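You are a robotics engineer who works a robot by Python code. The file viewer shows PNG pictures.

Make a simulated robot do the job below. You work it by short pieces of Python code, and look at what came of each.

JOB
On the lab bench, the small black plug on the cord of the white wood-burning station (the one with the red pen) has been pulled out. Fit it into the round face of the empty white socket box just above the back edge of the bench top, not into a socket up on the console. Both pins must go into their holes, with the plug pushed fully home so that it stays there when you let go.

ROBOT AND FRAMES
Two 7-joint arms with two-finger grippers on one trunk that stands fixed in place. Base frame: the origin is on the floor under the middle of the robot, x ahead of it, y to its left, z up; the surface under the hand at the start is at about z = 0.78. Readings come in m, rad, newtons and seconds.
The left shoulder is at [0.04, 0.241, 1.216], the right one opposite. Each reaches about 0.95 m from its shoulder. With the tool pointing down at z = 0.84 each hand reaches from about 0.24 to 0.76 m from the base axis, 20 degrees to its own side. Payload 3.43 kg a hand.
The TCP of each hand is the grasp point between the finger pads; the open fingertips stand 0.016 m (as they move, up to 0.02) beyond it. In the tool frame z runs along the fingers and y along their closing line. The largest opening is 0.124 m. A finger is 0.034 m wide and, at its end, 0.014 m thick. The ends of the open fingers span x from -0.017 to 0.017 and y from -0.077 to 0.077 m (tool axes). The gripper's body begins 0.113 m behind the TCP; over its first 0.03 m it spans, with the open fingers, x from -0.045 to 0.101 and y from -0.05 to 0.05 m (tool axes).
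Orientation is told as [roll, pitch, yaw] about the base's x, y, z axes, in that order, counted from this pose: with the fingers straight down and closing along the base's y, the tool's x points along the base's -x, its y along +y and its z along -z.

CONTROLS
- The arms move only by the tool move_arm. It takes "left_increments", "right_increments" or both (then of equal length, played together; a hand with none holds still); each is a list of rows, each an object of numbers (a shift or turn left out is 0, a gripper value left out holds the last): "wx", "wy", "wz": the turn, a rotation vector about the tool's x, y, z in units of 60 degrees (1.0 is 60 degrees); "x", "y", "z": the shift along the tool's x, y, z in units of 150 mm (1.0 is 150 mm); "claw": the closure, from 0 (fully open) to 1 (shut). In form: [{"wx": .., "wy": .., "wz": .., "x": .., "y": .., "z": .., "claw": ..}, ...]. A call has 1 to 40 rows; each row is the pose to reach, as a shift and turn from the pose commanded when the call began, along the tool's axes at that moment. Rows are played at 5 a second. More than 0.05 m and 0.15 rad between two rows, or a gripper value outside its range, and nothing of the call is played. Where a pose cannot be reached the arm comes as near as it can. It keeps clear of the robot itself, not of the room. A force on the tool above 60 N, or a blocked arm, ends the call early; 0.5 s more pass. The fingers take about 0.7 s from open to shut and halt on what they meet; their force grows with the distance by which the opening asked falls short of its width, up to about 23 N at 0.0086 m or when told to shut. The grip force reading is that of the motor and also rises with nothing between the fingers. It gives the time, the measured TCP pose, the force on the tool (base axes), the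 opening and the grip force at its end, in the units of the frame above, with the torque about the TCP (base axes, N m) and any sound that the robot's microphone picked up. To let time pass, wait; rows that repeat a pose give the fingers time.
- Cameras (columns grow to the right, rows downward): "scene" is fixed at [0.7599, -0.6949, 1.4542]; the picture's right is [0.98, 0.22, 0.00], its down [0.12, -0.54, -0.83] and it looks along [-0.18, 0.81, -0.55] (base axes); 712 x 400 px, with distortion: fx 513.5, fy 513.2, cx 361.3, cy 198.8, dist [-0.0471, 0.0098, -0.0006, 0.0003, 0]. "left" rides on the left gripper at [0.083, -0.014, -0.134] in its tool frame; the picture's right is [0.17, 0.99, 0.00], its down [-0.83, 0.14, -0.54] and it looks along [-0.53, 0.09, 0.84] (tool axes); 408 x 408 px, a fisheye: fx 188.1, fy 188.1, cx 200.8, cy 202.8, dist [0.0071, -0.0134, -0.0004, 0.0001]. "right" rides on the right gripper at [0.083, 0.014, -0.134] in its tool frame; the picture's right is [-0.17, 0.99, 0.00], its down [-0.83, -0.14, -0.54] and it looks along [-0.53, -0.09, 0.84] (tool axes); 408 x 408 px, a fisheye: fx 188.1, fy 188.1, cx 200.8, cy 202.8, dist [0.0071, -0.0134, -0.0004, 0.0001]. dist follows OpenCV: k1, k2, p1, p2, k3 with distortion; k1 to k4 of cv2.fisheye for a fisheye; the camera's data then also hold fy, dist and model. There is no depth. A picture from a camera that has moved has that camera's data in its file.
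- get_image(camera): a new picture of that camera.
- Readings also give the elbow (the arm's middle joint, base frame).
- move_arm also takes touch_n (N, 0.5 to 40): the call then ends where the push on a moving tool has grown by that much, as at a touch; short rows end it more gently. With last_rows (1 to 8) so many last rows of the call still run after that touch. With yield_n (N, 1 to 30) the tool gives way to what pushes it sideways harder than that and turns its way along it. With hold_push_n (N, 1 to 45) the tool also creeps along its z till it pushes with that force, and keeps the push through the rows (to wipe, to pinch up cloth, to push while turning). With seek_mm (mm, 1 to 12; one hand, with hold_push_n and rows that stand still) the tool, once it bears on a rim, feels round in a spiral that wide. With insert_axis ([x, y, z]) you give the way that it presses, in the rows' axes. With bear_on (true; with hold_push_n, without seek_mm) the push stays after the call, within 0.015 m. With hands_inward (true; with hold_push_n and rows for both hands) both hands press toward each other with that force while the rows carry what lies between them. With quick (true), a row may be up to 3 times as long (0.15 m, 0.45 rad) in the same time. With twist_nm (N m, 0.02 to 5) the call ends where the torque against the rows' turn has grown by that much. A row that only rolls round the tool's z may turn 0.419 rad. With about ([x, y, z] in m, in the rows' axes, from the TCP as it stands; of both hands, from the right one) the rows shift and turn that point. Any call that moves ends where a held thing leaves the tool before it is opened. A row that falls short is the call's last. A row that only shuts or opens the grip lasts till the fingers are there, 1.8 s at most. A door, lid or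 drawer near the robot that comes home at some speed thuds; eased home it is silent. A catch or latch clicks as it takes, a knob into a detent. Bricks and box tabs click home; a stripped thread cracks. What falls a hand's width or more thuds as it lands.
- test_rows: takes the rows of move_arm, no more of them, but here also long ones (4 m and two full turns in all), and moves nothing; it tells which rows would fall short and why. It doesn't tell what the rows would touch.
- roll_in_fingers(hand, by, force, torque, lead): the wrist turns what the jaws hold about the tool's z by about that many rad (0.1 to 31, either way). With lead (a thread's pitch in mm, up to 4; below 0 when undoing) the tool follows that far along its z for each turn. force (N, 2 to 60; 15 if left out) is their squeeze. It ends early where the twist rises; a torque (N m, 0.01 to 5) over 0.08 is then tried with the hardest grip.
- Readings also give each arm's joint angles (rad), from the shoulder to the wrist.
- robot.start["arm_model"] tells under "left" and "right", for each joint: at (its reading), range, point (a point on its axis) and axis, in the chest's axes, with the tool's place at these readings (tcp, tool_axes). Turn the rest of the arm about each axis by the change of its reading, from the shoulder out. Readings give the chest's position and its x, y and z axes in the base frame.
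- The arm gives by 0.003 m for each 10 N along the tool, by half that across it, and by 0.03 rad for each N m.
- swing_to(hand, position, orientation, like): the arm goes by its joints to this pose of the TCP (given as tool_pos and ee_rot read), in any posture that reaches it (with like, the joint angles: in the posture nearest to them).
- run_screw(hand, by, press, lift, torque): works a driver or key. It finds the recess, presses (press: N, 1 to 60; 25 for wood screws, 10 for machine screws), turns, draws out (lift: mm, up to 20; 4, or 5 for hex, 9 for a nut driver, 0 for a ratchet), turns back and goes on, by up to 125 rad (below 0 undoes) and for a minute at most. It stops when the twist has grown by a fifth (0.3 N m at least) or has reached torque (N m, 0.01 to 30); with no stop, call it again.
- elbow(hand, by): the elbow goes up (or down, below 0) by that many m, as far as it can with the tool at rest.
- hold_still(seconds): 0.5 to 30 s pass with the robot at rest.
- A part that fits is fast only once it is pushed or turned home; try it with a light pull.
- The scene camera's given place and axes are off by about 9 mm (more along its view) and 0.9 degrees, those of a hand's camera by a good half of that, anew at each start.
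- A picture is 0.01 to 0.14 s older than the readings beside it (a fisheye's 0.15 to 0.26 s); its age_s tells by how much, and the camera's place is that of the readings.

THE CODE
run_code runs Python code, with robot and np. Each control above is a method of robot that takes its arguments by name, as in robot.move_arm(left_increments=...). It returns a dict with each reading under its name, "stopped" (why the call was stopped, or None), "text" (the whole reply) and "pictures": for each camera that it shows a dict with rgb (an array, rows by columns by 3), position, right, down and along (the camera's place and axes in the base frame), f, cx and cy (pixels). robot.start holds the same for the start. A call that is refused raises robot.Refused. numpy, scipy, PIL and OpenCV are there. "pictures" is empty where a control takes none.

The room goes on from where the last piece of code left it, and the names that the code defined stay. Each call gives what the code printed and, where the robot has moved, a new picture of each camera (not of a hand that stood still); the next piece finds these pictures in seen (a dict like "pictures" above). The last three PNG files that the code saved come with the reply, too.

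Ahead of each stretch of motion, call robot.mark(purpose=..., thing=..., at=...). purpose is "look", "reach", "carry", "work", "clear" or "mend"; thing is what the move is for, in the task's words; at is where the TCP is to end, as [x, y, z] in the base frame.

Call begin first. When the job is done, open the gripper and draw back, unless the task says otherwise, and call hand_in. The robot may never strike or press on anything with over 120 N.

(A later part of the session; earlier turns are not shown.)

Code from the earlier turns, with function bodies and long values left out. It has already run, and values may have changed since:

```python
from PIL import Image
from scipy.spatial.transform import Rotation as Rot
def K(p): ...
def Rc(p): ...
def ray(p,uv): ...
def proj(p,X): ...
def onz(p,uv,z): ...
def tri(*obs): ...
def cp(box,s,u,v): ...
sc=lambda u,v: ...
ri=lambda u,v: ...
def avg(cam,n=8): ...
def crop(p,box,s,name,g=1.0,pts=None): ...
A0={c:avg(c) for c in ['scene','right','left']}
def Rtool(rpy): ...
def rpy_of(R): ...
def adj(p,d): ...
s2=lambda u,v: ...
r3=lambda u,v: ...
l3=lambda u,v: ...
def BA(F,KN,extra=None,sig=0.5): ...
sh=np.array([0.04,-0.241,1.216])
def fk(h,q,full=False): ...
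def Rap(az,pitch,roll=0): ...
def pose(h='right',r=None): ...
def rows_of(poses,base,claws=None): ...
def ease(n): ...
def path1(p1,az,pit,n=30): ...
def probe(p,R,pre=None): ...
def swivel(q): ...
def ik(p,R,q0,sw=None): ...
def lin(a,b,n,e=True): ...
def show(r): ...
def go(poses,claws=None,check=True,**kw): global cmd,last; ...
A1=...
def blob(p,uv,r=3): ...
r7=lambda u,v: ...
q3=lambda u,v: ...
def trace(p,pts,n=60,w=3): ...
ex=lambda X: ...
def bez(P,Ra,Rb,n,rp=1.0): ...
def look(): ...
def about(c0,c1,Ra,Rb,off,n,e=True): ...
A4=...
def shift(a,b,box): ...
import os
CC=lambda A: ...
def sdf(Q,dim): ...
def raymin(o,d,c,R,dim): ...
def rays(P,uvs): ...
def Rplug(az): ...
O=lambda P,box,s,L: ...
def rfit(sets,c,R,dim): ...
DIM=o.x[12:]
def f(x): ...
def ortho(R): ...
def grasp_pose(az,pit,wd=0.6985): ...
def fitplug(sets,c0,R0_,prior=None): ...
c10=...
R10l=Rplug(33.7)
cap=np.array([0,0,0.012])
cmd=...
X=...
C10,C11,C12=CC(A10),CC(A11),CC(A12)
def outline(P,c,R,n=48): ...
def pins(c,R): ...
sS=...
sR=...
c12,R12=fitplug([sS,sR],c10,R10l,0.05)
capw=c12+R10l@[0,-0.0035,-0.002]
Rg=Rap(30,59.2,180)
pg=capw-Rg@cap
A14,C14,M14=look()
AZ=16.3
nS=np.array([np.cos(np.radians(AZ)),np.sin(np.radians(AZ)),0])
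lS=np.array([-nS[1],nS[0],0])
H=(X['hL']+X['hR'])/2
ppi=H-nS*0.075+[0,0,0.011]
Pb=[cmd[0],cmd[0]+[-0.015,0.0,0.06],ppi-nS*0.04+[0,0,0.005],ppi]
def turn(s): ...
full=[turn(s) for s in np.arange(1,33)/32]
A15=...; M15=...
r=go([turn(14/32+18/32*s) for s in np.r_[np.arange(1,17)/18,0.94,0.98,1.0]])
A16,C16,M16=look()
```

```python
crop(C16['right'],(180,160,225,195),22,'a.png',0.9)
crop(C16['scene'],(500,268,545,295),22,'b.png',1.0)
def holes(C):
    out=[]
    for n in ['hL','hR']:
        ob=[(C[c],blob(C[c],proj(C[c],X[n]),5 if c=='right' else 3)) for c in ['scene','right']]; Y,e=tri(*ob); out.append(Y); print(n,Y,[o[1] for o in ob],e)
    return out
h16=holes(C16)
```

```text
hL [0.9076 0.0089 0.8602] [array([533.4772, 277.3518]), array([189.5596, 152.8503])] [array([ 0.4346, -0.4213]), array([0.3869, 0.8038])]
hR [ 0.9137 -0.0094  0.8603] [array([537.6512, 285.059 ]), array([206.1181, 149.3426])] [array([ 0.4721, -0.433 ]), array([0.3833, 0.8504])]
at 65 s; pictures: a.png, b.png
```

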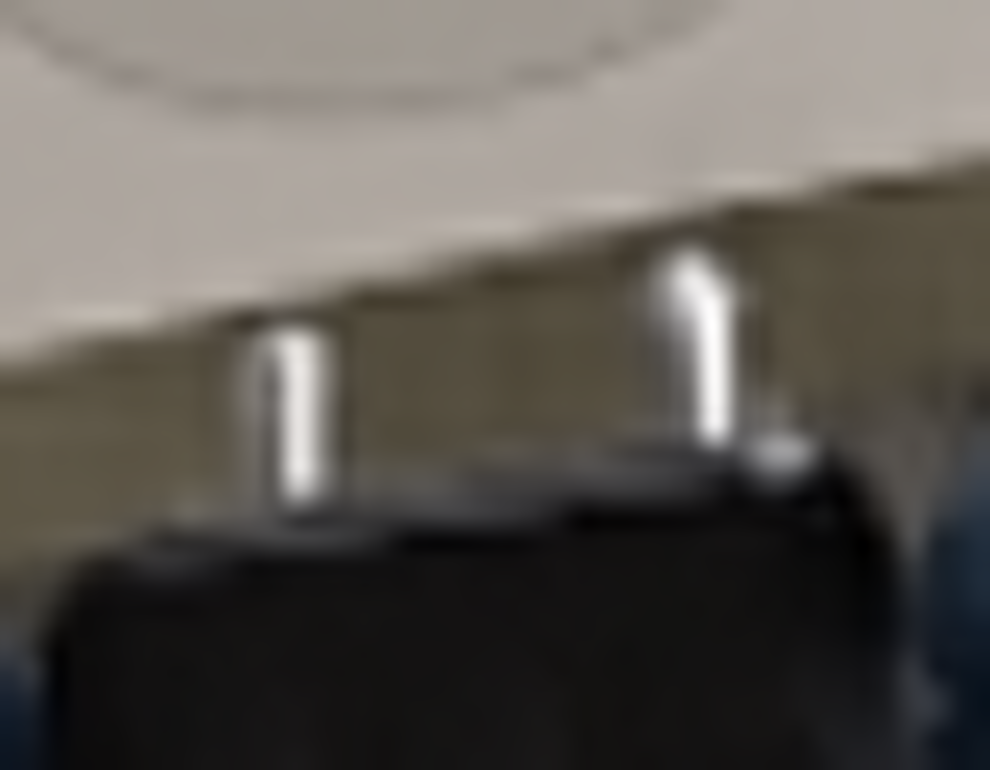

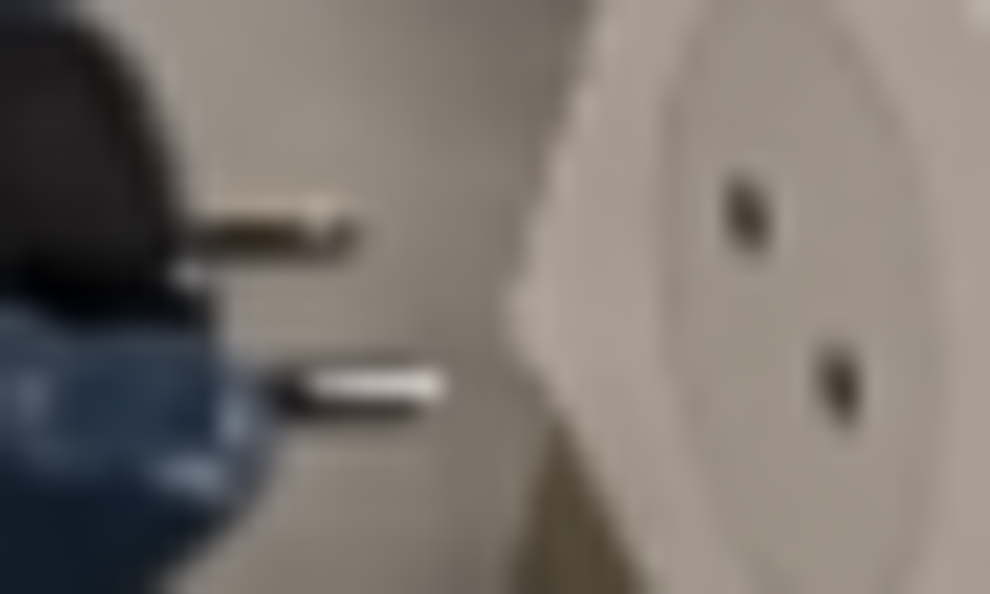

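```python
pt=[]
for a,b in [((335,228),(283,362)),((423,392),(688,285))]:
    Y,e=tri((C16['scene'],cp((500,268),22,*a)),(C16['right'],cp((180,160),22,*b))); pt.append(Y); print(Y,e,'tool',M16[1].T@(Y-M16[0]))
azl=lambda a,b:np.degrees(np.arctan2(-(a-b)[0],(a-b)[1]))
print('pin line',azl(*pt),np.linalg.norm(pt[0]-pt[1]))
C0,C1,C4,C15=CC(A0),CC(A1),CC(A4),CC(A15)
for a,b in [((566,532),(462,388)),((484,563),(555,366))]:
    Y,e=tri((C15['scene'],cp((420,240),8,*a)),(C15['right'],cp((100,100),5,*b))); print('15',e,'tool',M15[1].T@(Y-M15[0]))
z=0.7795
print('front edge',azl(onz(C0['scene'],cp((0,0),2,505,170),z),onz(C0['scene'],cp((0,0),2,394,795),z)))
print('ledge foot',azl(onz(C1['right'],cp((0,0),3,22,588),z),onz(C1['right'],cp((0,0),3,925,262),z)))
print('box foot',azl(onz(C4['right'],cp((0,0),3,330,444),z),onz(C4['right'],cp((0,0),3,529,378),z)), azl(onz(C12['right'],cp((100,140),5,638,183),z),onz(C12['right'],cp((100,140),5,392,197),z)))
print('box top edge scene',azl(onz(C16['scene'],cp((460,240),8,617,30),.903),onz(C16['scene'],cp((460,240),8,803,338),.903)))
print('plate top edge scene',azl(onz(C16['scene'],cp((460,240),8,612,65),.9),onz(C16['scene'],cp((460,240),8,768,315),.9)))
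print('plate top edge hand',azl(onz(C16['right'],cp((140,110),7,95,130),.9),onz(C16['right'],cp((140,110),7,620,12),.9)))
c16,R16=fitplug([O(C16['right'],(140,110),7,[(295,555),(310,527),(430,503),(535,490),(565,515),(575,590),(590,700),(580,728),(430,755),(385,760),(355,735),(298,620)]),
 O(C16['scene'],(460,240),8,[(250,290),(262,245),(280,227),(335,225),(362,242),(383,290),(396,335)])],M16[0]+M16[1]@[0,0,.015],np.array([lS,[0,0,-1],nS]).T*[-1,1,1],0.1)
print(c16,'\n',R16,np.linalg.det(R16)); v=(pt[0]+pt[1])/2-c16; print(v,np.linalg.norm(v),np.degrees(np.arctan2(v[1],v[0])),np.degrees(np.arcsin(v[2]/np.linalg.norm(v))))
ims=[]
for A in [A14,A15,A16]:
    crop(A['right'],(170,160,240,230),7,'t.png',0.5); ims.append(np.array(Image.open('t.png')))
os.remove('t.png'); Image.fromarray(np.hstack(ims)).save('a.png')
```

```text
[ 0.8758 -0.0014  0.8609] [array([ 0.437 , -0.3031]), array([0.2856, 0.8135])] tool [ 0.0132 -0.0093  0.0401]
[ 0.8817 -0.0198  0.8616] [array([ 0.2787, -0.1846]), array([0.1684, 0.5096])] tool [0.0141 0.0101 0.0401]
pin line 17.876340184150106 0.01940671657330291
15 [array([-0.0018, -0.0597]), array([ 0.0171, -0.0931])] tool [ 0.0139 -0.0103  0.0368]
15 [array([-0.0165,  0.329 ]), array([-0.1327,  0.5181])] tool [0.0151 0.0088 0.0358]
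front edge 19.405863243082415
ledge foot 19.424482394383887
box foot 20.74191686520216 18.529624370641407
box top edge scene 18.914530015814403
plate top edge scene 19.949208418294468
plate top edge hand 19.57903646488819
rms mm 0.5788487809419063
[ 0.8499 -0.0184  0.8614] 
 [[ 0.2515  0.0514  0.9665]
 [-0.9667 -0.0353  0.2534]
 [ 0.0471 -0.9981  0.0408]] 1.0
[ 0.0288  0.0078 -0.0001] 0.029879851343502326 15.133123797139636 -0.23380332981549629
at 65 s; pictures: a.png
```

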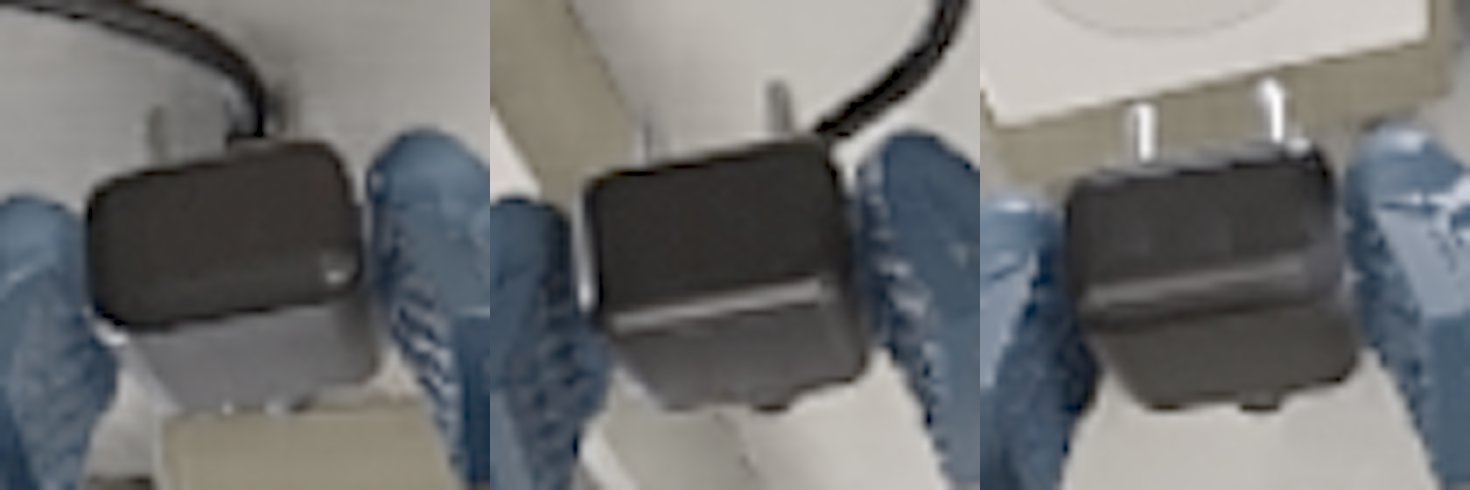

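```python
AZ=19.2; nS=np.array([np.cos(np.radians(AZ)),np.sin(np.radians(AZ)),0]); lS=np.array([-nS[1],nS[0],0]); BS=np.array([nS,lS,[0,0,1]])
H=(h16[0]+h16[1])/2; tipT=M16[1].T@((pt[0]+pt[1])/2-M16[0])
Ri=Rot.from_rotvec(nS*np.radians(1.3)).as_matrix()@Rap(19.0,31.3)
pi0=H-nS*0.006-Ri@tipT
for d in [0,0.004,0.014,0.018,0.023]: print(d,np.linalg.norm(pi0+nS*d-Ri[:,2]*.245-sh))
robot.mark(purpose='carry',thing='small black plug',at=pi0.tolist())
r=go(lin(cmd,(pi0,Ri),8))
A17,C17,M17=look()
crop(C17['right'],(180,155,225,190),22,'a.png',0.9,[M17[0]+M17[1]@M16[1].T@(y-M16[0]) for y in pt]+[y-nS*.006 for y in h16])
crop(C17['scene'],(512,265,552,295),24,'b.png',1.0)
crop(C17['scene'],(460,240,590,365),7,'c.png',0.6)
```

```text
0 0.6837006939978374
0.004 0.6874739281722383
0.014 0.696918079314331
0.018 0.7007000586689139
0.023 0.7054309150426592
t 66.7 stop None p [ 0.8648 -0.015   0.8695] az 19.7 pit 31.4 ytilt -1.1 F [0.5, 0.6, -1.1] T [0.02, 0.04, -0.03] gap 0.0366 gf 21.2 q [1.391, 0.035, -2.091, 0.644, 0.874, -0.264, -1.848] sw 26
  > right joints allow a turn about the tool's z of: [6.109, -1.92]
at 67 s; pictures: scene, right, a.png, b.png, c.png
```

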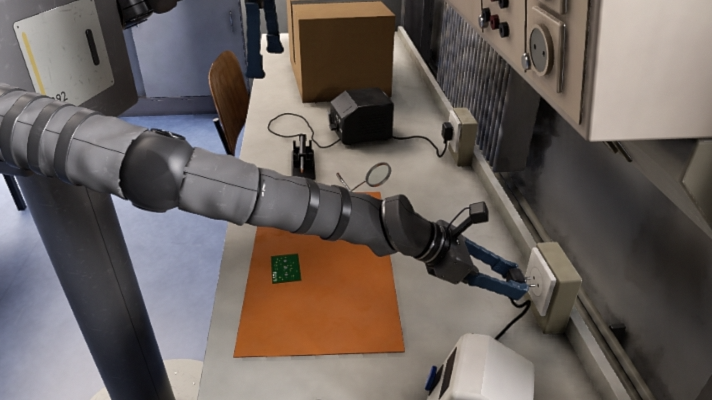

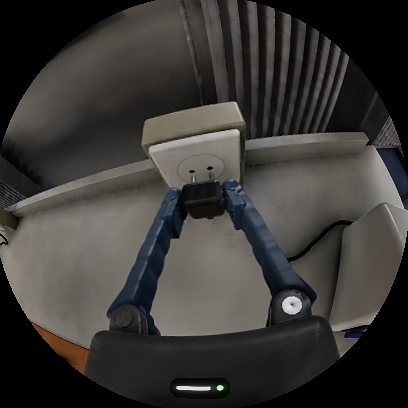

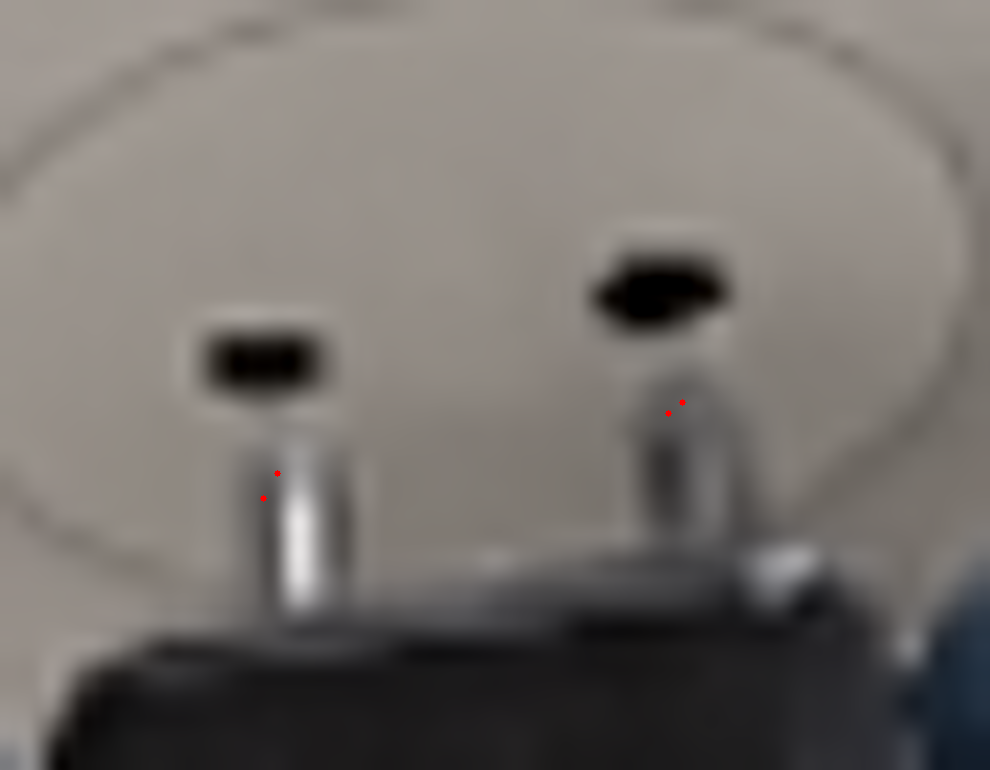

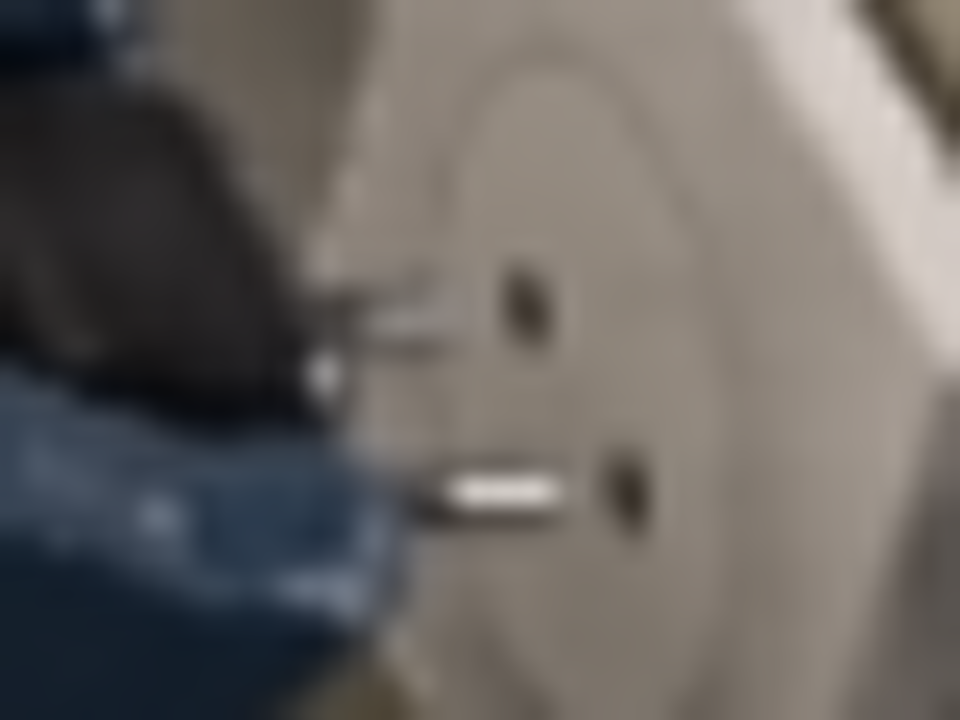

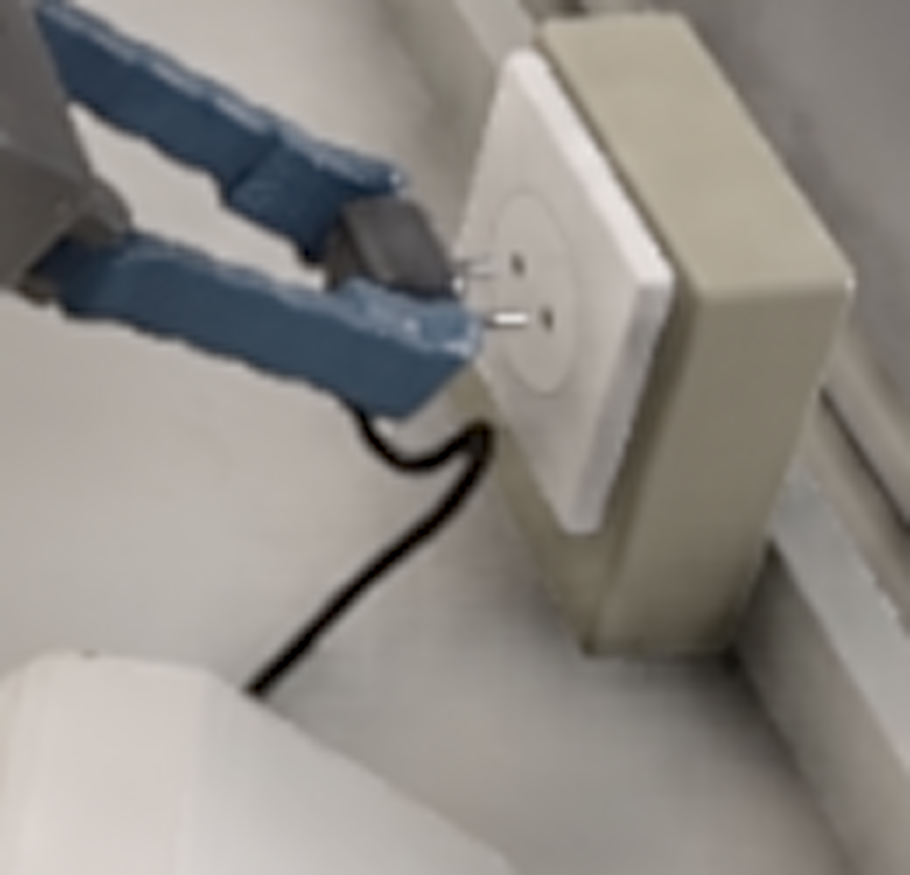

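```python
def T17(a,b): return tri((C17['scene'],cp((512,265),24,*a)),(C17['right'],cp((180,155),22,*b)))[0]
dL=BS@(T17((527,305),(263,362))-T17((440,310),(288,473))); dR=BS@(T17((628,492),(660,292))-T17((540,495),(688,402)))
print(dL*1000,dR*1000,'tracking',BS@(M17[0]-cmd[0])*1000)
```

```text
[ 7.0514  0.7649 -0.7291] [ 6.9154  0.4759 -0.6797] tracking [-0.816   0.7965  0.0577]
at 67 s; pictures: none, as the robot has not moved
```

```python
pi1=pi0+lS*0.0005+[0,0,-0.0006]
robot.mark(purpose='work',thing='small black plug into the socket box',at=(pi1+nS*0.018).tolist())
r=go([(pi1+nS*0.0015*i,Ri) for i in range(1,13)],touch_n=9)
if r:
    A18,C18,M18=look(); print(BS@(M18[0]-M17[0])*1000)
    crop(C18['right'],(160,140,250,230),11,'a.png',0.7)
    crop(C18['scene'],(490,245,570,335),11,'b.png',0.7)
```

```text
t 69.3 stop stopped in row 10 (right hand): the force on the tool changed by as much as was asked; the commanded pose now lies on the row's line, as far along as the tool got p [ 0.8764 -0.0111  0.8715] az 19.7 pit 31.8 ytilt -1.3 F [-5.2, -0.7, 2.8] T [0.03, 0.09, -0.04] gap 0.0366 gf 20.9 q [1.351, -0.035, -2.054, 0.468, 1.276, -0.225, -2.306] sw 24
  > right joints allow a turn about the tool's z of: [6.283, -1.222]
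  > stopped in row 10 (right hand): the force on the tool changed by as much as was asked; the commanded pose now lies on the row's line, as far along as the tool got
[12.2373 -0.1318  2.    ]
at 69 s; pictures: scene, right, a.png, b.png
```

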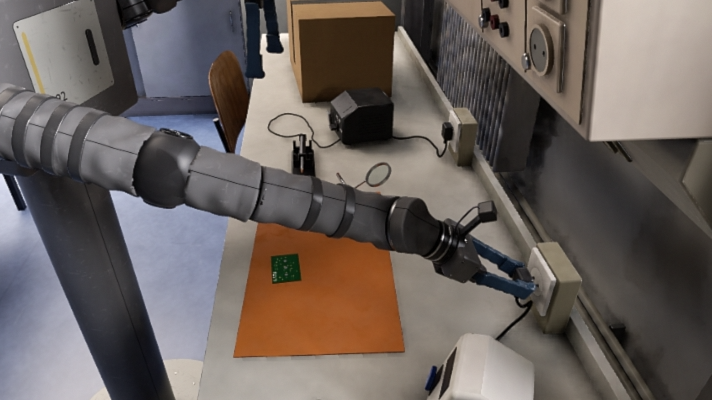

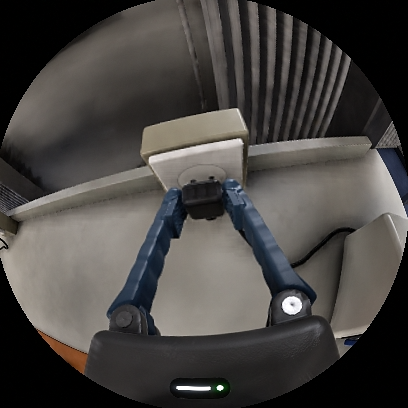

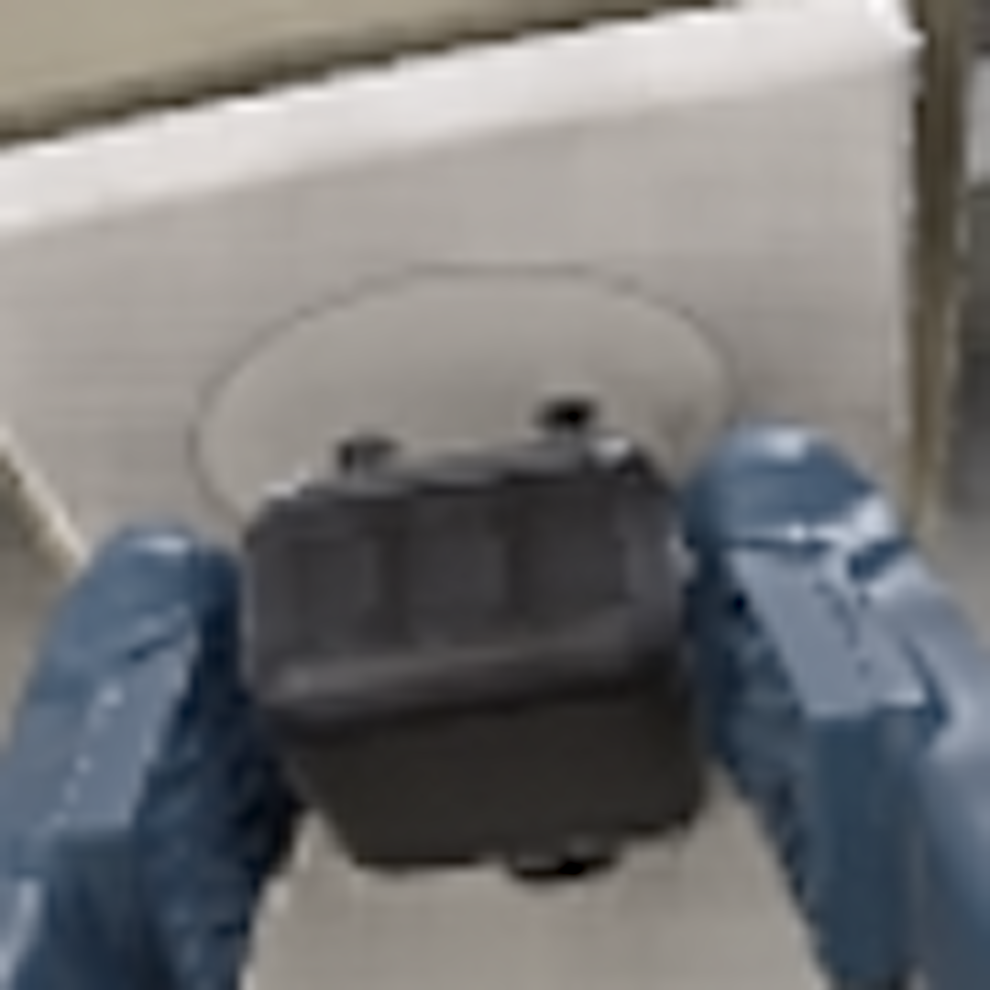

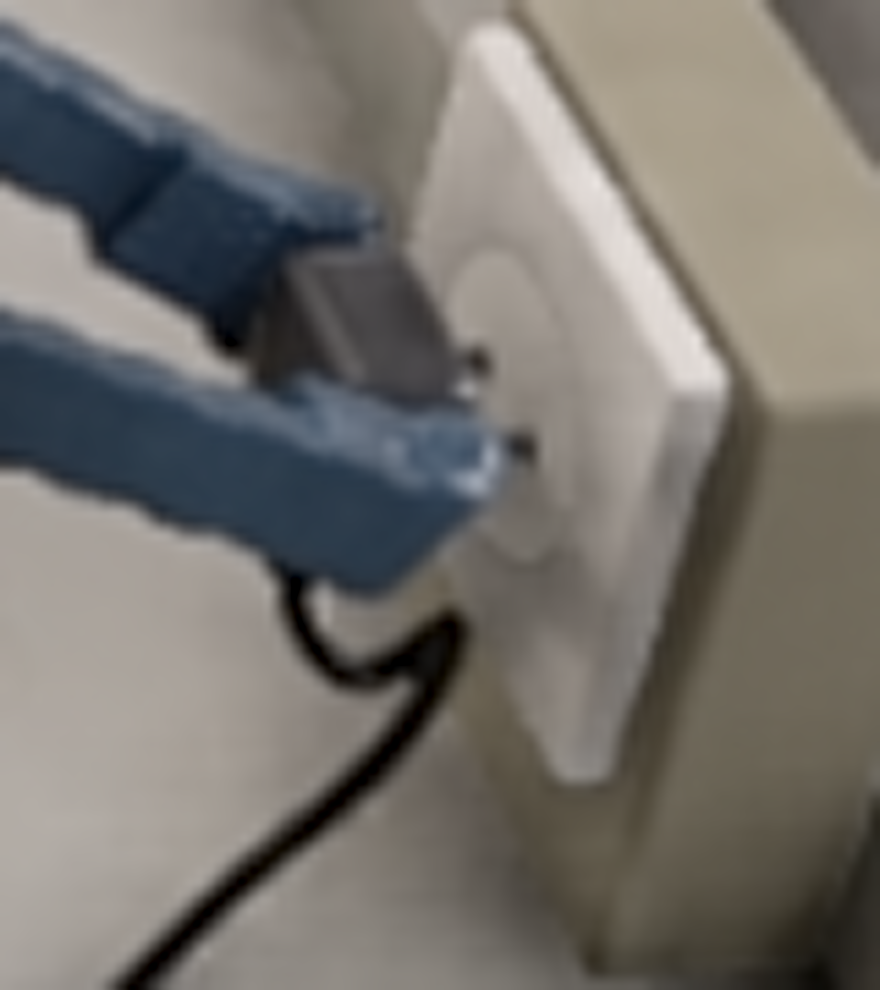

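```python
def side(As,cam,box,s,name,g=0.5,grid=True):
    ims=[]
    for A in As:
        crop(A[cam],box,s,'t.png',g); a=np.array(Image.open('t.png'))
        if grid: a[::s*5,::4]=(255,0,0)
        ims.append(a)
    os.remove('t.png'); Image.fromarray(np.hstack(ims)).save(name)
side([A17,A18],'right',(180,170,230,225),14,'a.png')
side([A17,A18],'scene',(498,258,548,313),14,'b.png')
```

```text
at 69 s; pictures: a.png, b.png
```

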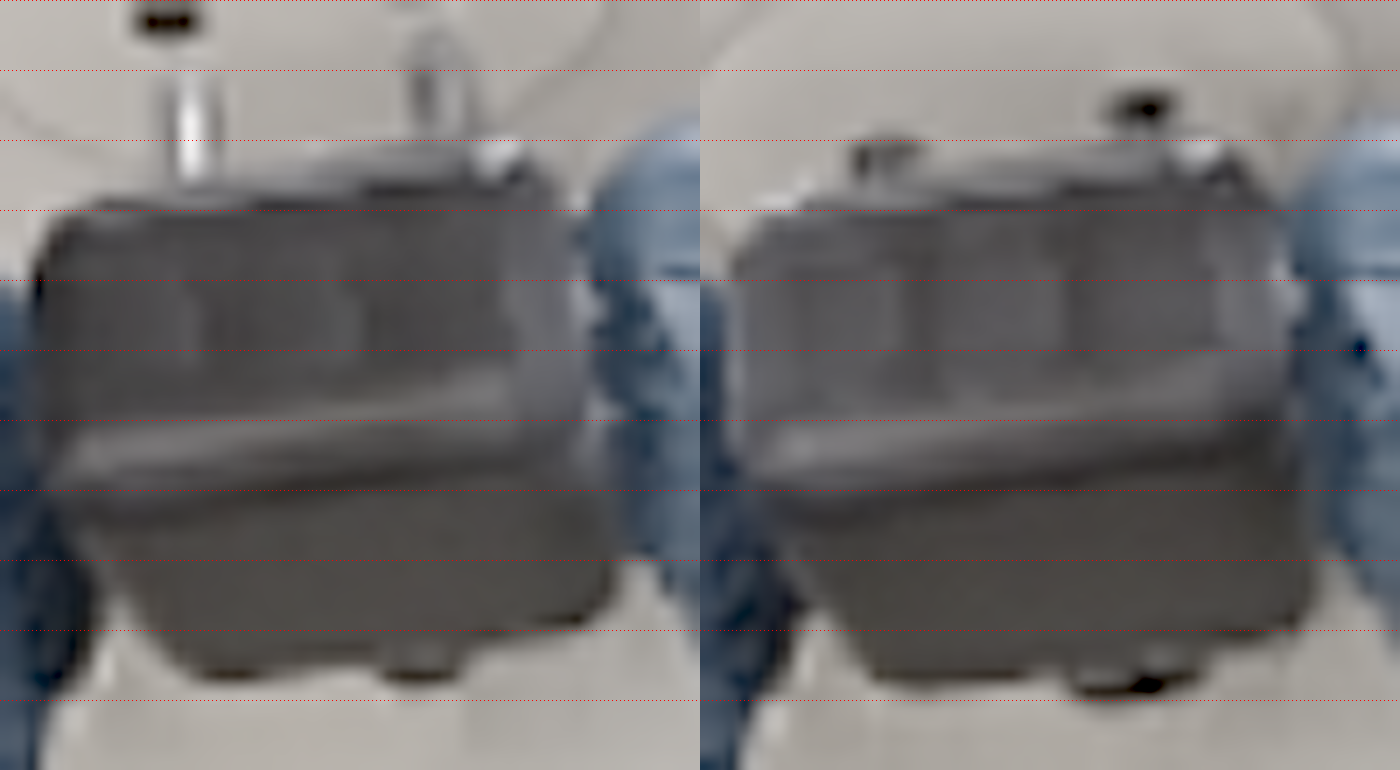

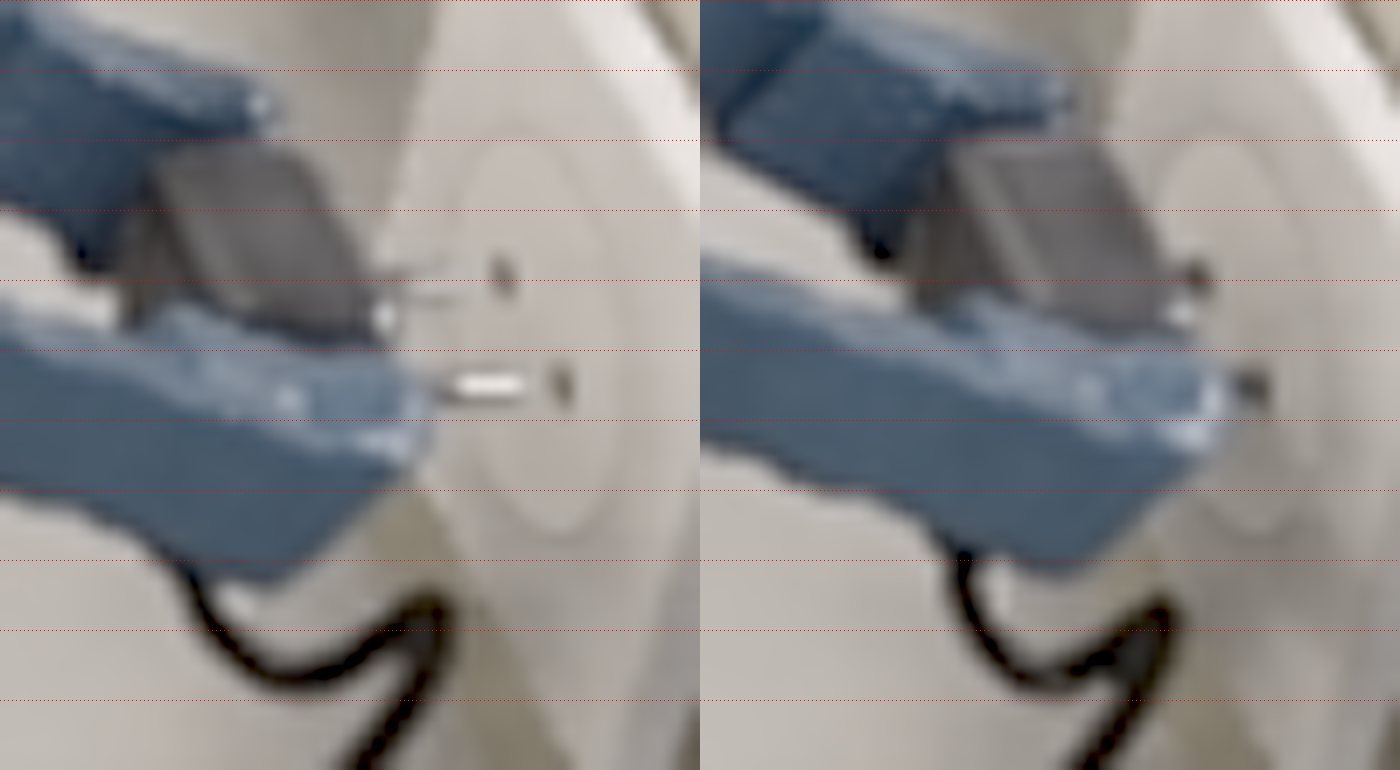

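```python
o,d=ray(C18['scene'],(531,301)); 
for k in [0,0.007]: print('loop tip',BS@(o+d*((H+nS*k-o)@nS)/(d@nS)-H))
dn=(M18[0]-pi1)@nS; cmd=(pi1+nS*dn,Ri); print(dn,[round(np.linalg.norm(pi1+nS*d-Ri[:,2]*.245-sh),4) for d in (dn,.018,.02)])
tg=pi1+nS*0.0195+[0,0,0.001]
pth=lin(cmd,(tg,Ri),7,False)+[(tg,Ri)]*3
print(robot.test_rows(right_increments=rows_of(pth,cmd))['text'])
r=go(pth,check=False,touch_n=25)
A19,C19,M19=look(); print(BS@(M19[0]-M17[0])*1000)
side([A18,A19],'right',(180,170,230,225),14,'a.png')
side([A18,A19],'scene',(498,258,548,318),14,'b.png')
```

```text
loop tip [-0.     -0.0021 -0.0459]
loop tip [ 0.007   0.0092 -0.0579]
0.011421332224501847 [np.float64(0.6946), np.float64(0.7008), np.float64(0.7027)]
every row is in reach
t 72.2 stop None p [ 0.8819 -0.0105  0.8716] az 19.7 pit 31.5 ytilt -1.3 F [-14.9, -5.1, 4.7] T [0.0, 0.14, -0.01] gap 0.0358 gf 20.7 q [1.293, -0.101, -1.904, 0.293, 1.581, -0.237, -2.768] sw 15
  > right joints allow a turn about the tool's z of: [6.283, -0.175]
[17.6287 -1.3739  2.1   ]
at 72 s; pictures: scene, right, a.png, b.png
```

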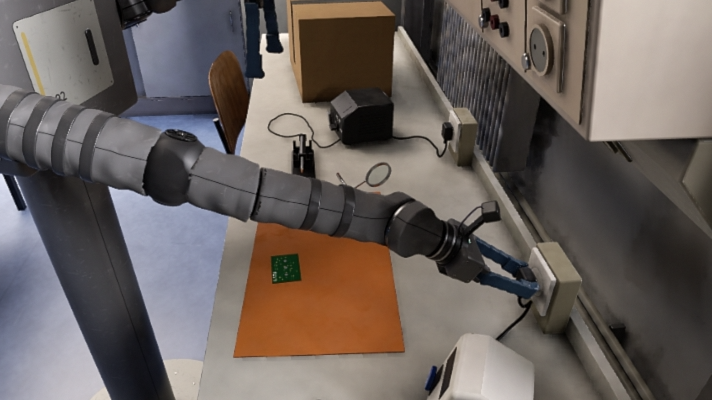

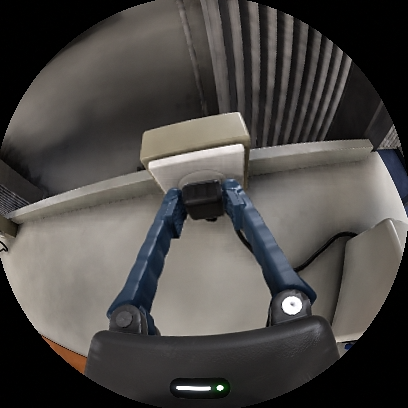

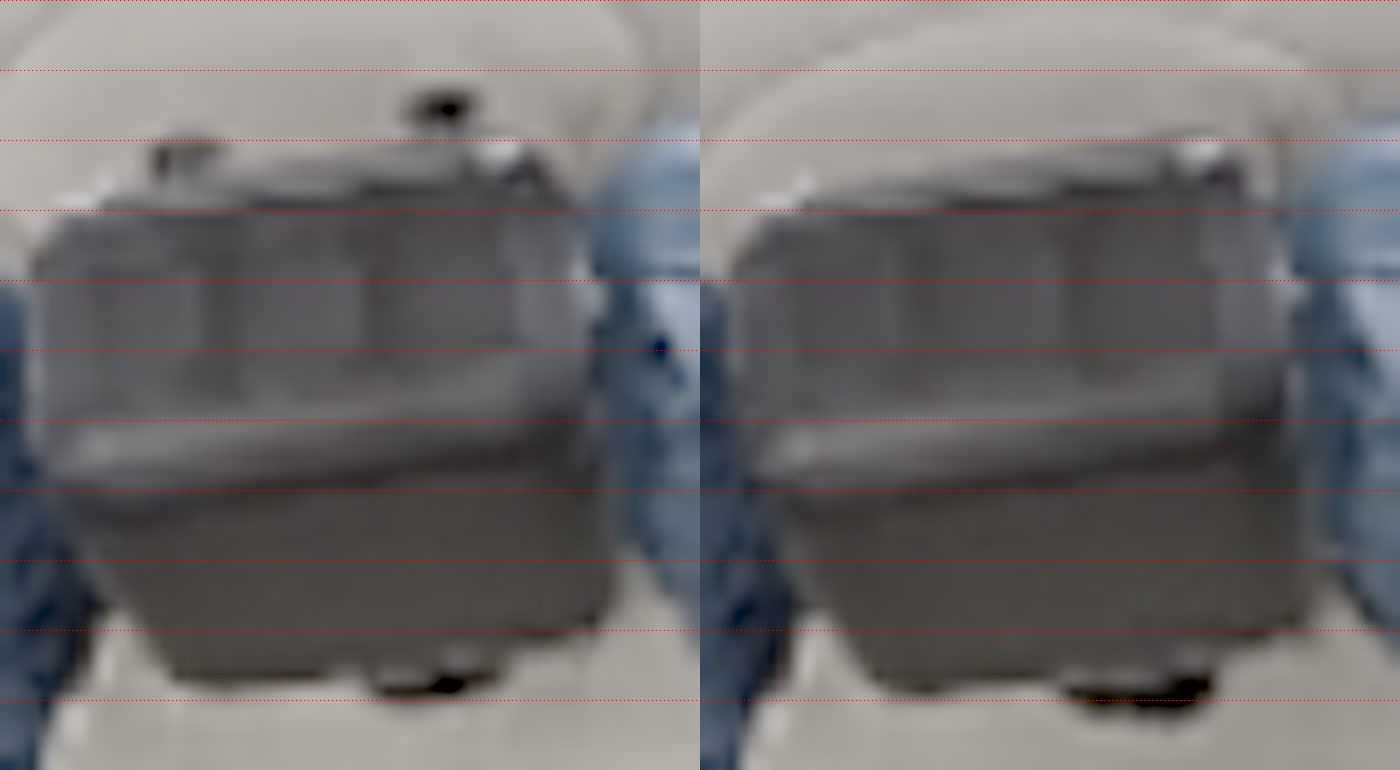

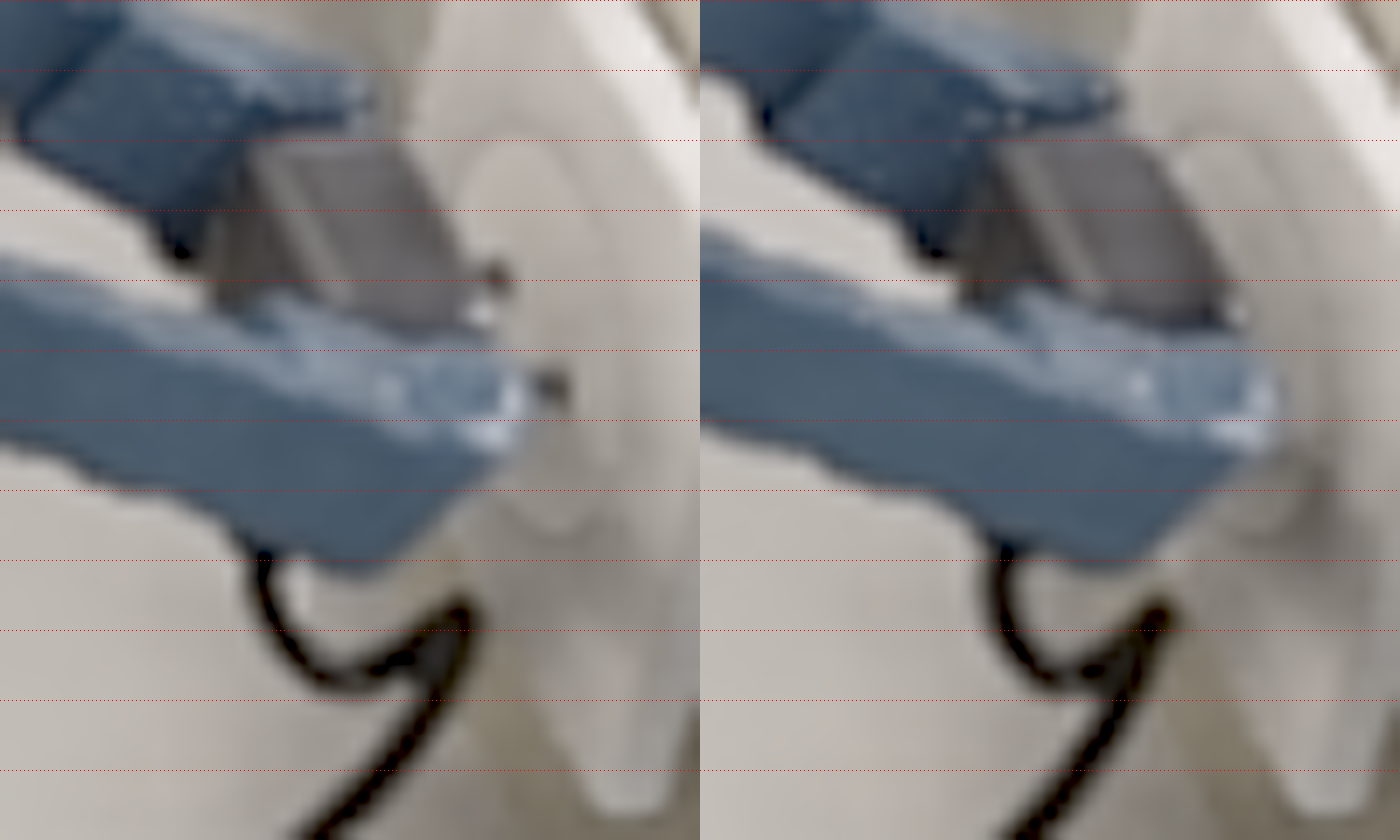

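```python
tg2=cmd[0]-nS*0.0035+[0,0,0.0008]
r=go(lin(cmd,(tg2,Ri),3,False)+[(tg2,Ri)]*3,check=False)
print(BS@(pose()[0]-M17[0])*1000,BS@r['right_force'])
```

```text
t 73.5 stop None p [ 0.8818 -0.0098  0.8706] az 19.2 pit 31.4 ytilt -1.1 F [1.9, -2.2, -0.6] T [-0.08, 0.14, -0.09] gap 0.0358 gf 20.3 q [1.323, -0.072, -2.002, 0.375, 1.438, -0.225, -2.527] sw 21
  > right joints allow a turn about the tool's z of: [5.934, -0.524]
[17.7645 -0.68    1.1   ] [ 1.0708 -2.7025 -0.6   ]
at 74 s; pictures: scene
```

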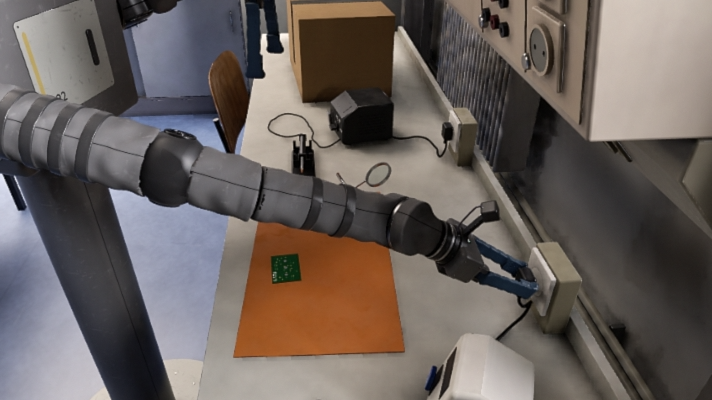

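```python
up=np.array([0.010,0,0.012]); Rq=Rap(18.3,20)
pcT=M16[1].T@(c16-M16[0]); pcn=pose()[0]+pose()[1]@pcT; print('plug centre rel holes',BS@(pcn-H))
back=H+nS*((pcn-H)@nS-0.0113)
ps=back-nS*(0.007+0.008)+[0,0,-0.001]-Rq@up
robot.mark(purpose='work',thing='small black plug (press it fully home)',at=(ps+nS*0.015).tolist())
p_,R_=cmd
pth=[cmd]*2+about(p_+R_@up,ps+Rq@up,R_,Rq,up,7)
r=go(pth,[0.6]*9)
if r:
    A20,C20,M20=look()
    crop(C20['right'],(160,135,250,225),11,'a.png',0.6)
    crop(C20['scene'],(480,245,570,335),11,'b.png',0.6)
```

```text
plug centre rel holes [-0.0189  0.0007  0.0015]
t 76.2 stop None p [ 0.8536 -0.0211  0.8553] az 18.3 pit 20.1 ytilt 0.0 F [-1.1, 0.3, 0.1] T [-0.01, 0.04, 0.0] gap 0.0495 gf 0.2 q [1.105, 0.129, -1.484, 0.747, -0.093, -0.363, -1.525] sw -11
  > right joints allow a turn about the tool's z of: [3.665, -2.618]
at 76 s; pictures: scene, right, a.png, b.png
```

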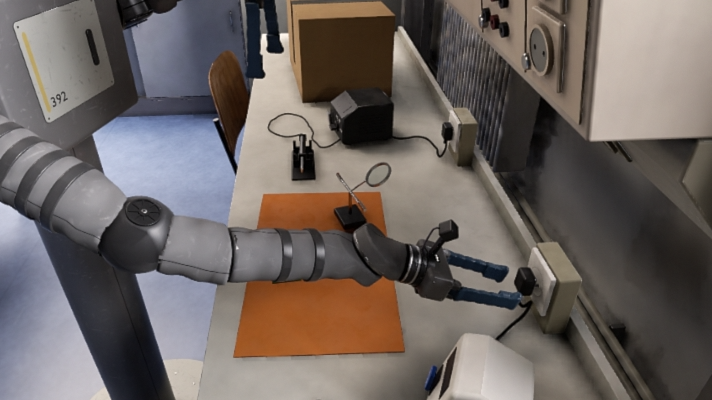

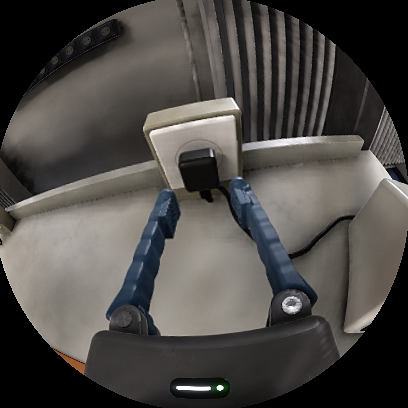

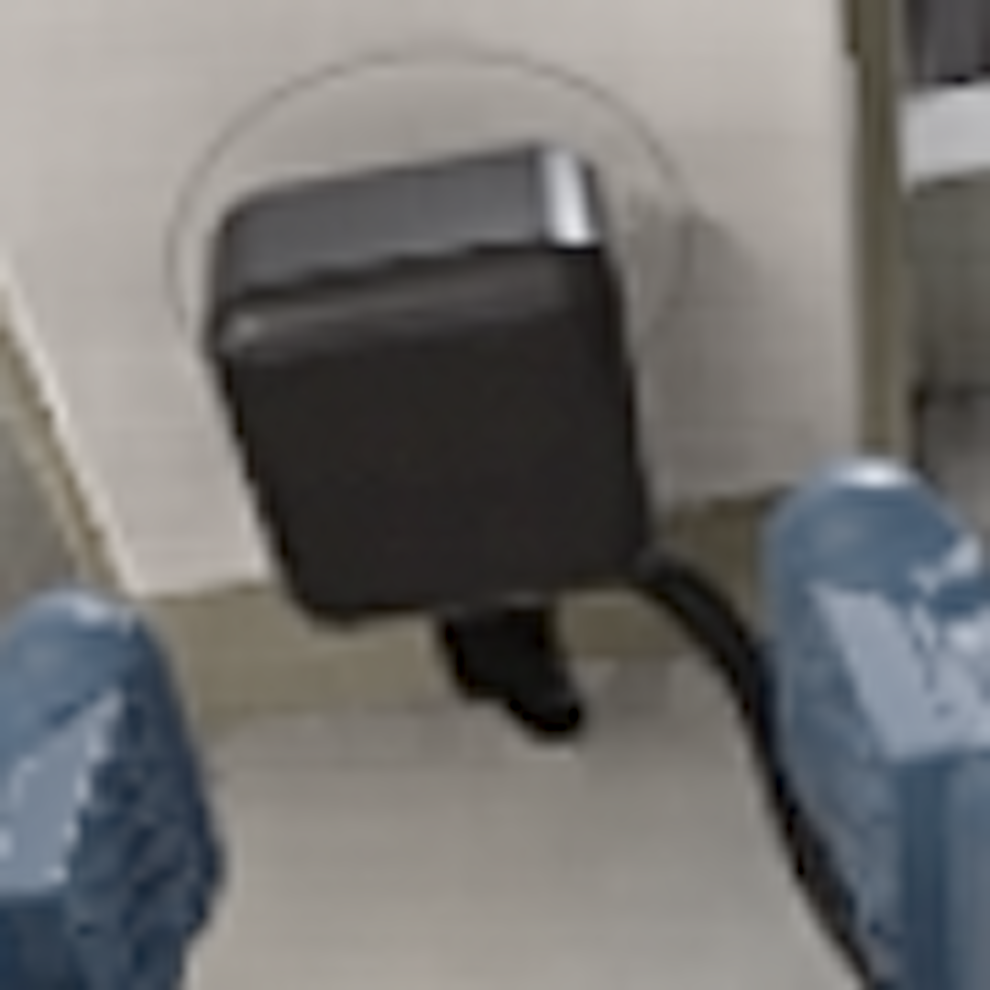

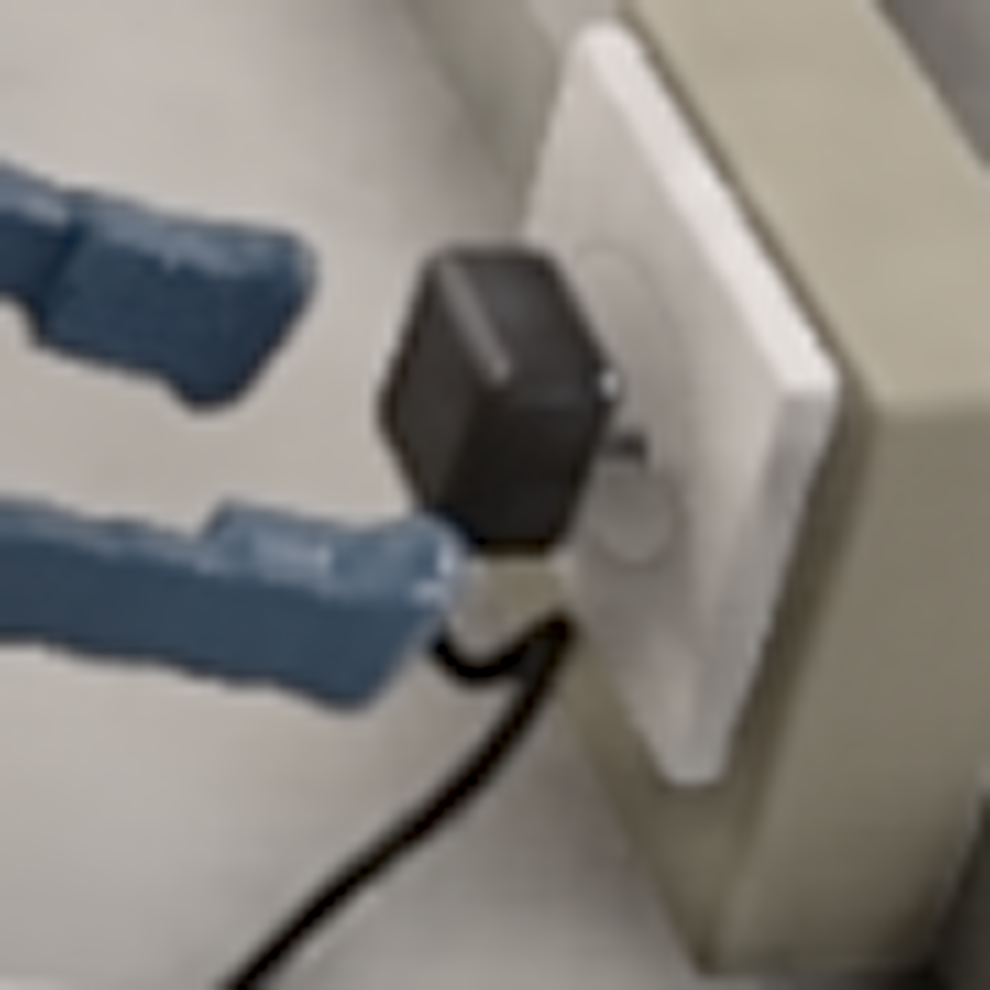

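```python
Rhome=np.array([-lS,[0,0,-1],nS]).T
c20,R20=fitplug([O(C20['right'],(160,135),11,[(212,250),(230,207),(380,167),(545,142),(595,168),(615,270),(635,410),(650,530),(420,615),(335,630),(298,600),(250,470),(207,350)]),
 O(C20['scene'],(480,245),11,[(378,405),(405,315),(430,253),(490,245),(540,250),(575,310),(590,475),(563,545),(510,556),(405,480)])],pcn,Rhome)
print(BS@(c20-H),'\n',BS@R20)
clear=sdf((M20[0]+M20[1]@up-c20)@R20,DIM)-0.007; print('clear',clear)
if clear>0.003:
    r=go([cmd]*2,[1,1])
    p_=cmd[0]; steps=np.r_[0.002,0.004,np.arange(0.005,0.0265,0.001)]
    print(np.linalg.norm(p_+nS*steps[-1]-Rq[:,2]*.245-sh))
    r=go([(p_+nS*d+lS*min(d,.004)*.2,Rq) for d in steps],touch_n=32)
    if r:
        A21,C21,M21=look(); print('sphere front rel face',BS@(M21[0]+M21[1]@up+nS*.007-H),BS@r['right_force'])
        crop(C21['right'],(160,145,250,235),11,'a.png',0.6)
        crop(C21['scene'],(480,245,570,335),11,'b.png',0.6)
```

```text
rms mm 0.3303648274531506
[-0.0208 -0.0003  0.0019] 
 [[-0.0358 -0.0401  0.9986]
 [-0.9993 -0.0088 -0.0362]
 [ 0.0103 -0.9992 -0.0398]]
clear 0.006724799915653729
t 77.5 stop None p [ 0.8541 -0.0199  0.8537] az 18.3 pit 20.1 ytilt 0.0 F [-0.9, 0.1, 0.4] T [0.01, -0.01, 0.01] gap 0.0001 gf 22.0 q [1.101, 0.129, -1.478, 0.742, -0.103, -0.36, -1.522] sw -11
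  > right joints allow a turn about the tool's z of: [3.665, -2.618]
0.6975567835346987
t 83.0 stop stopped in row 24 (right hand): the force on the tool changed by as much as was asked; the commanded pose now lies on the row's line, as far along as the tool got p [ 0.8701 -0.0139  0.8518] az 18.3 pit 20.0 ytilt -0.1 F [-7.5, -3.0, 1.4] T [0.01, -0.08, 0.0] gap 0.0001 gf 17.1 q [1.112, 0.023, -1.452, 0.529, -0.199, -0.234, -1.51] sw -13
  > right joints allow a turn about the tool's z of: [4.014, -2.618]
  > heard: snap
  > stopped in row 24 (right hand): the force on the tool changed by as much as was asked; the commanded pose now lies on the row's line, as far along as the tool got
sphere front rel face [-0.0211  0.0002 -0.0032] [-8.0694 -0.3666  1.4   ]
at 83 s; pictures: scene, right, a.png, b.png
```

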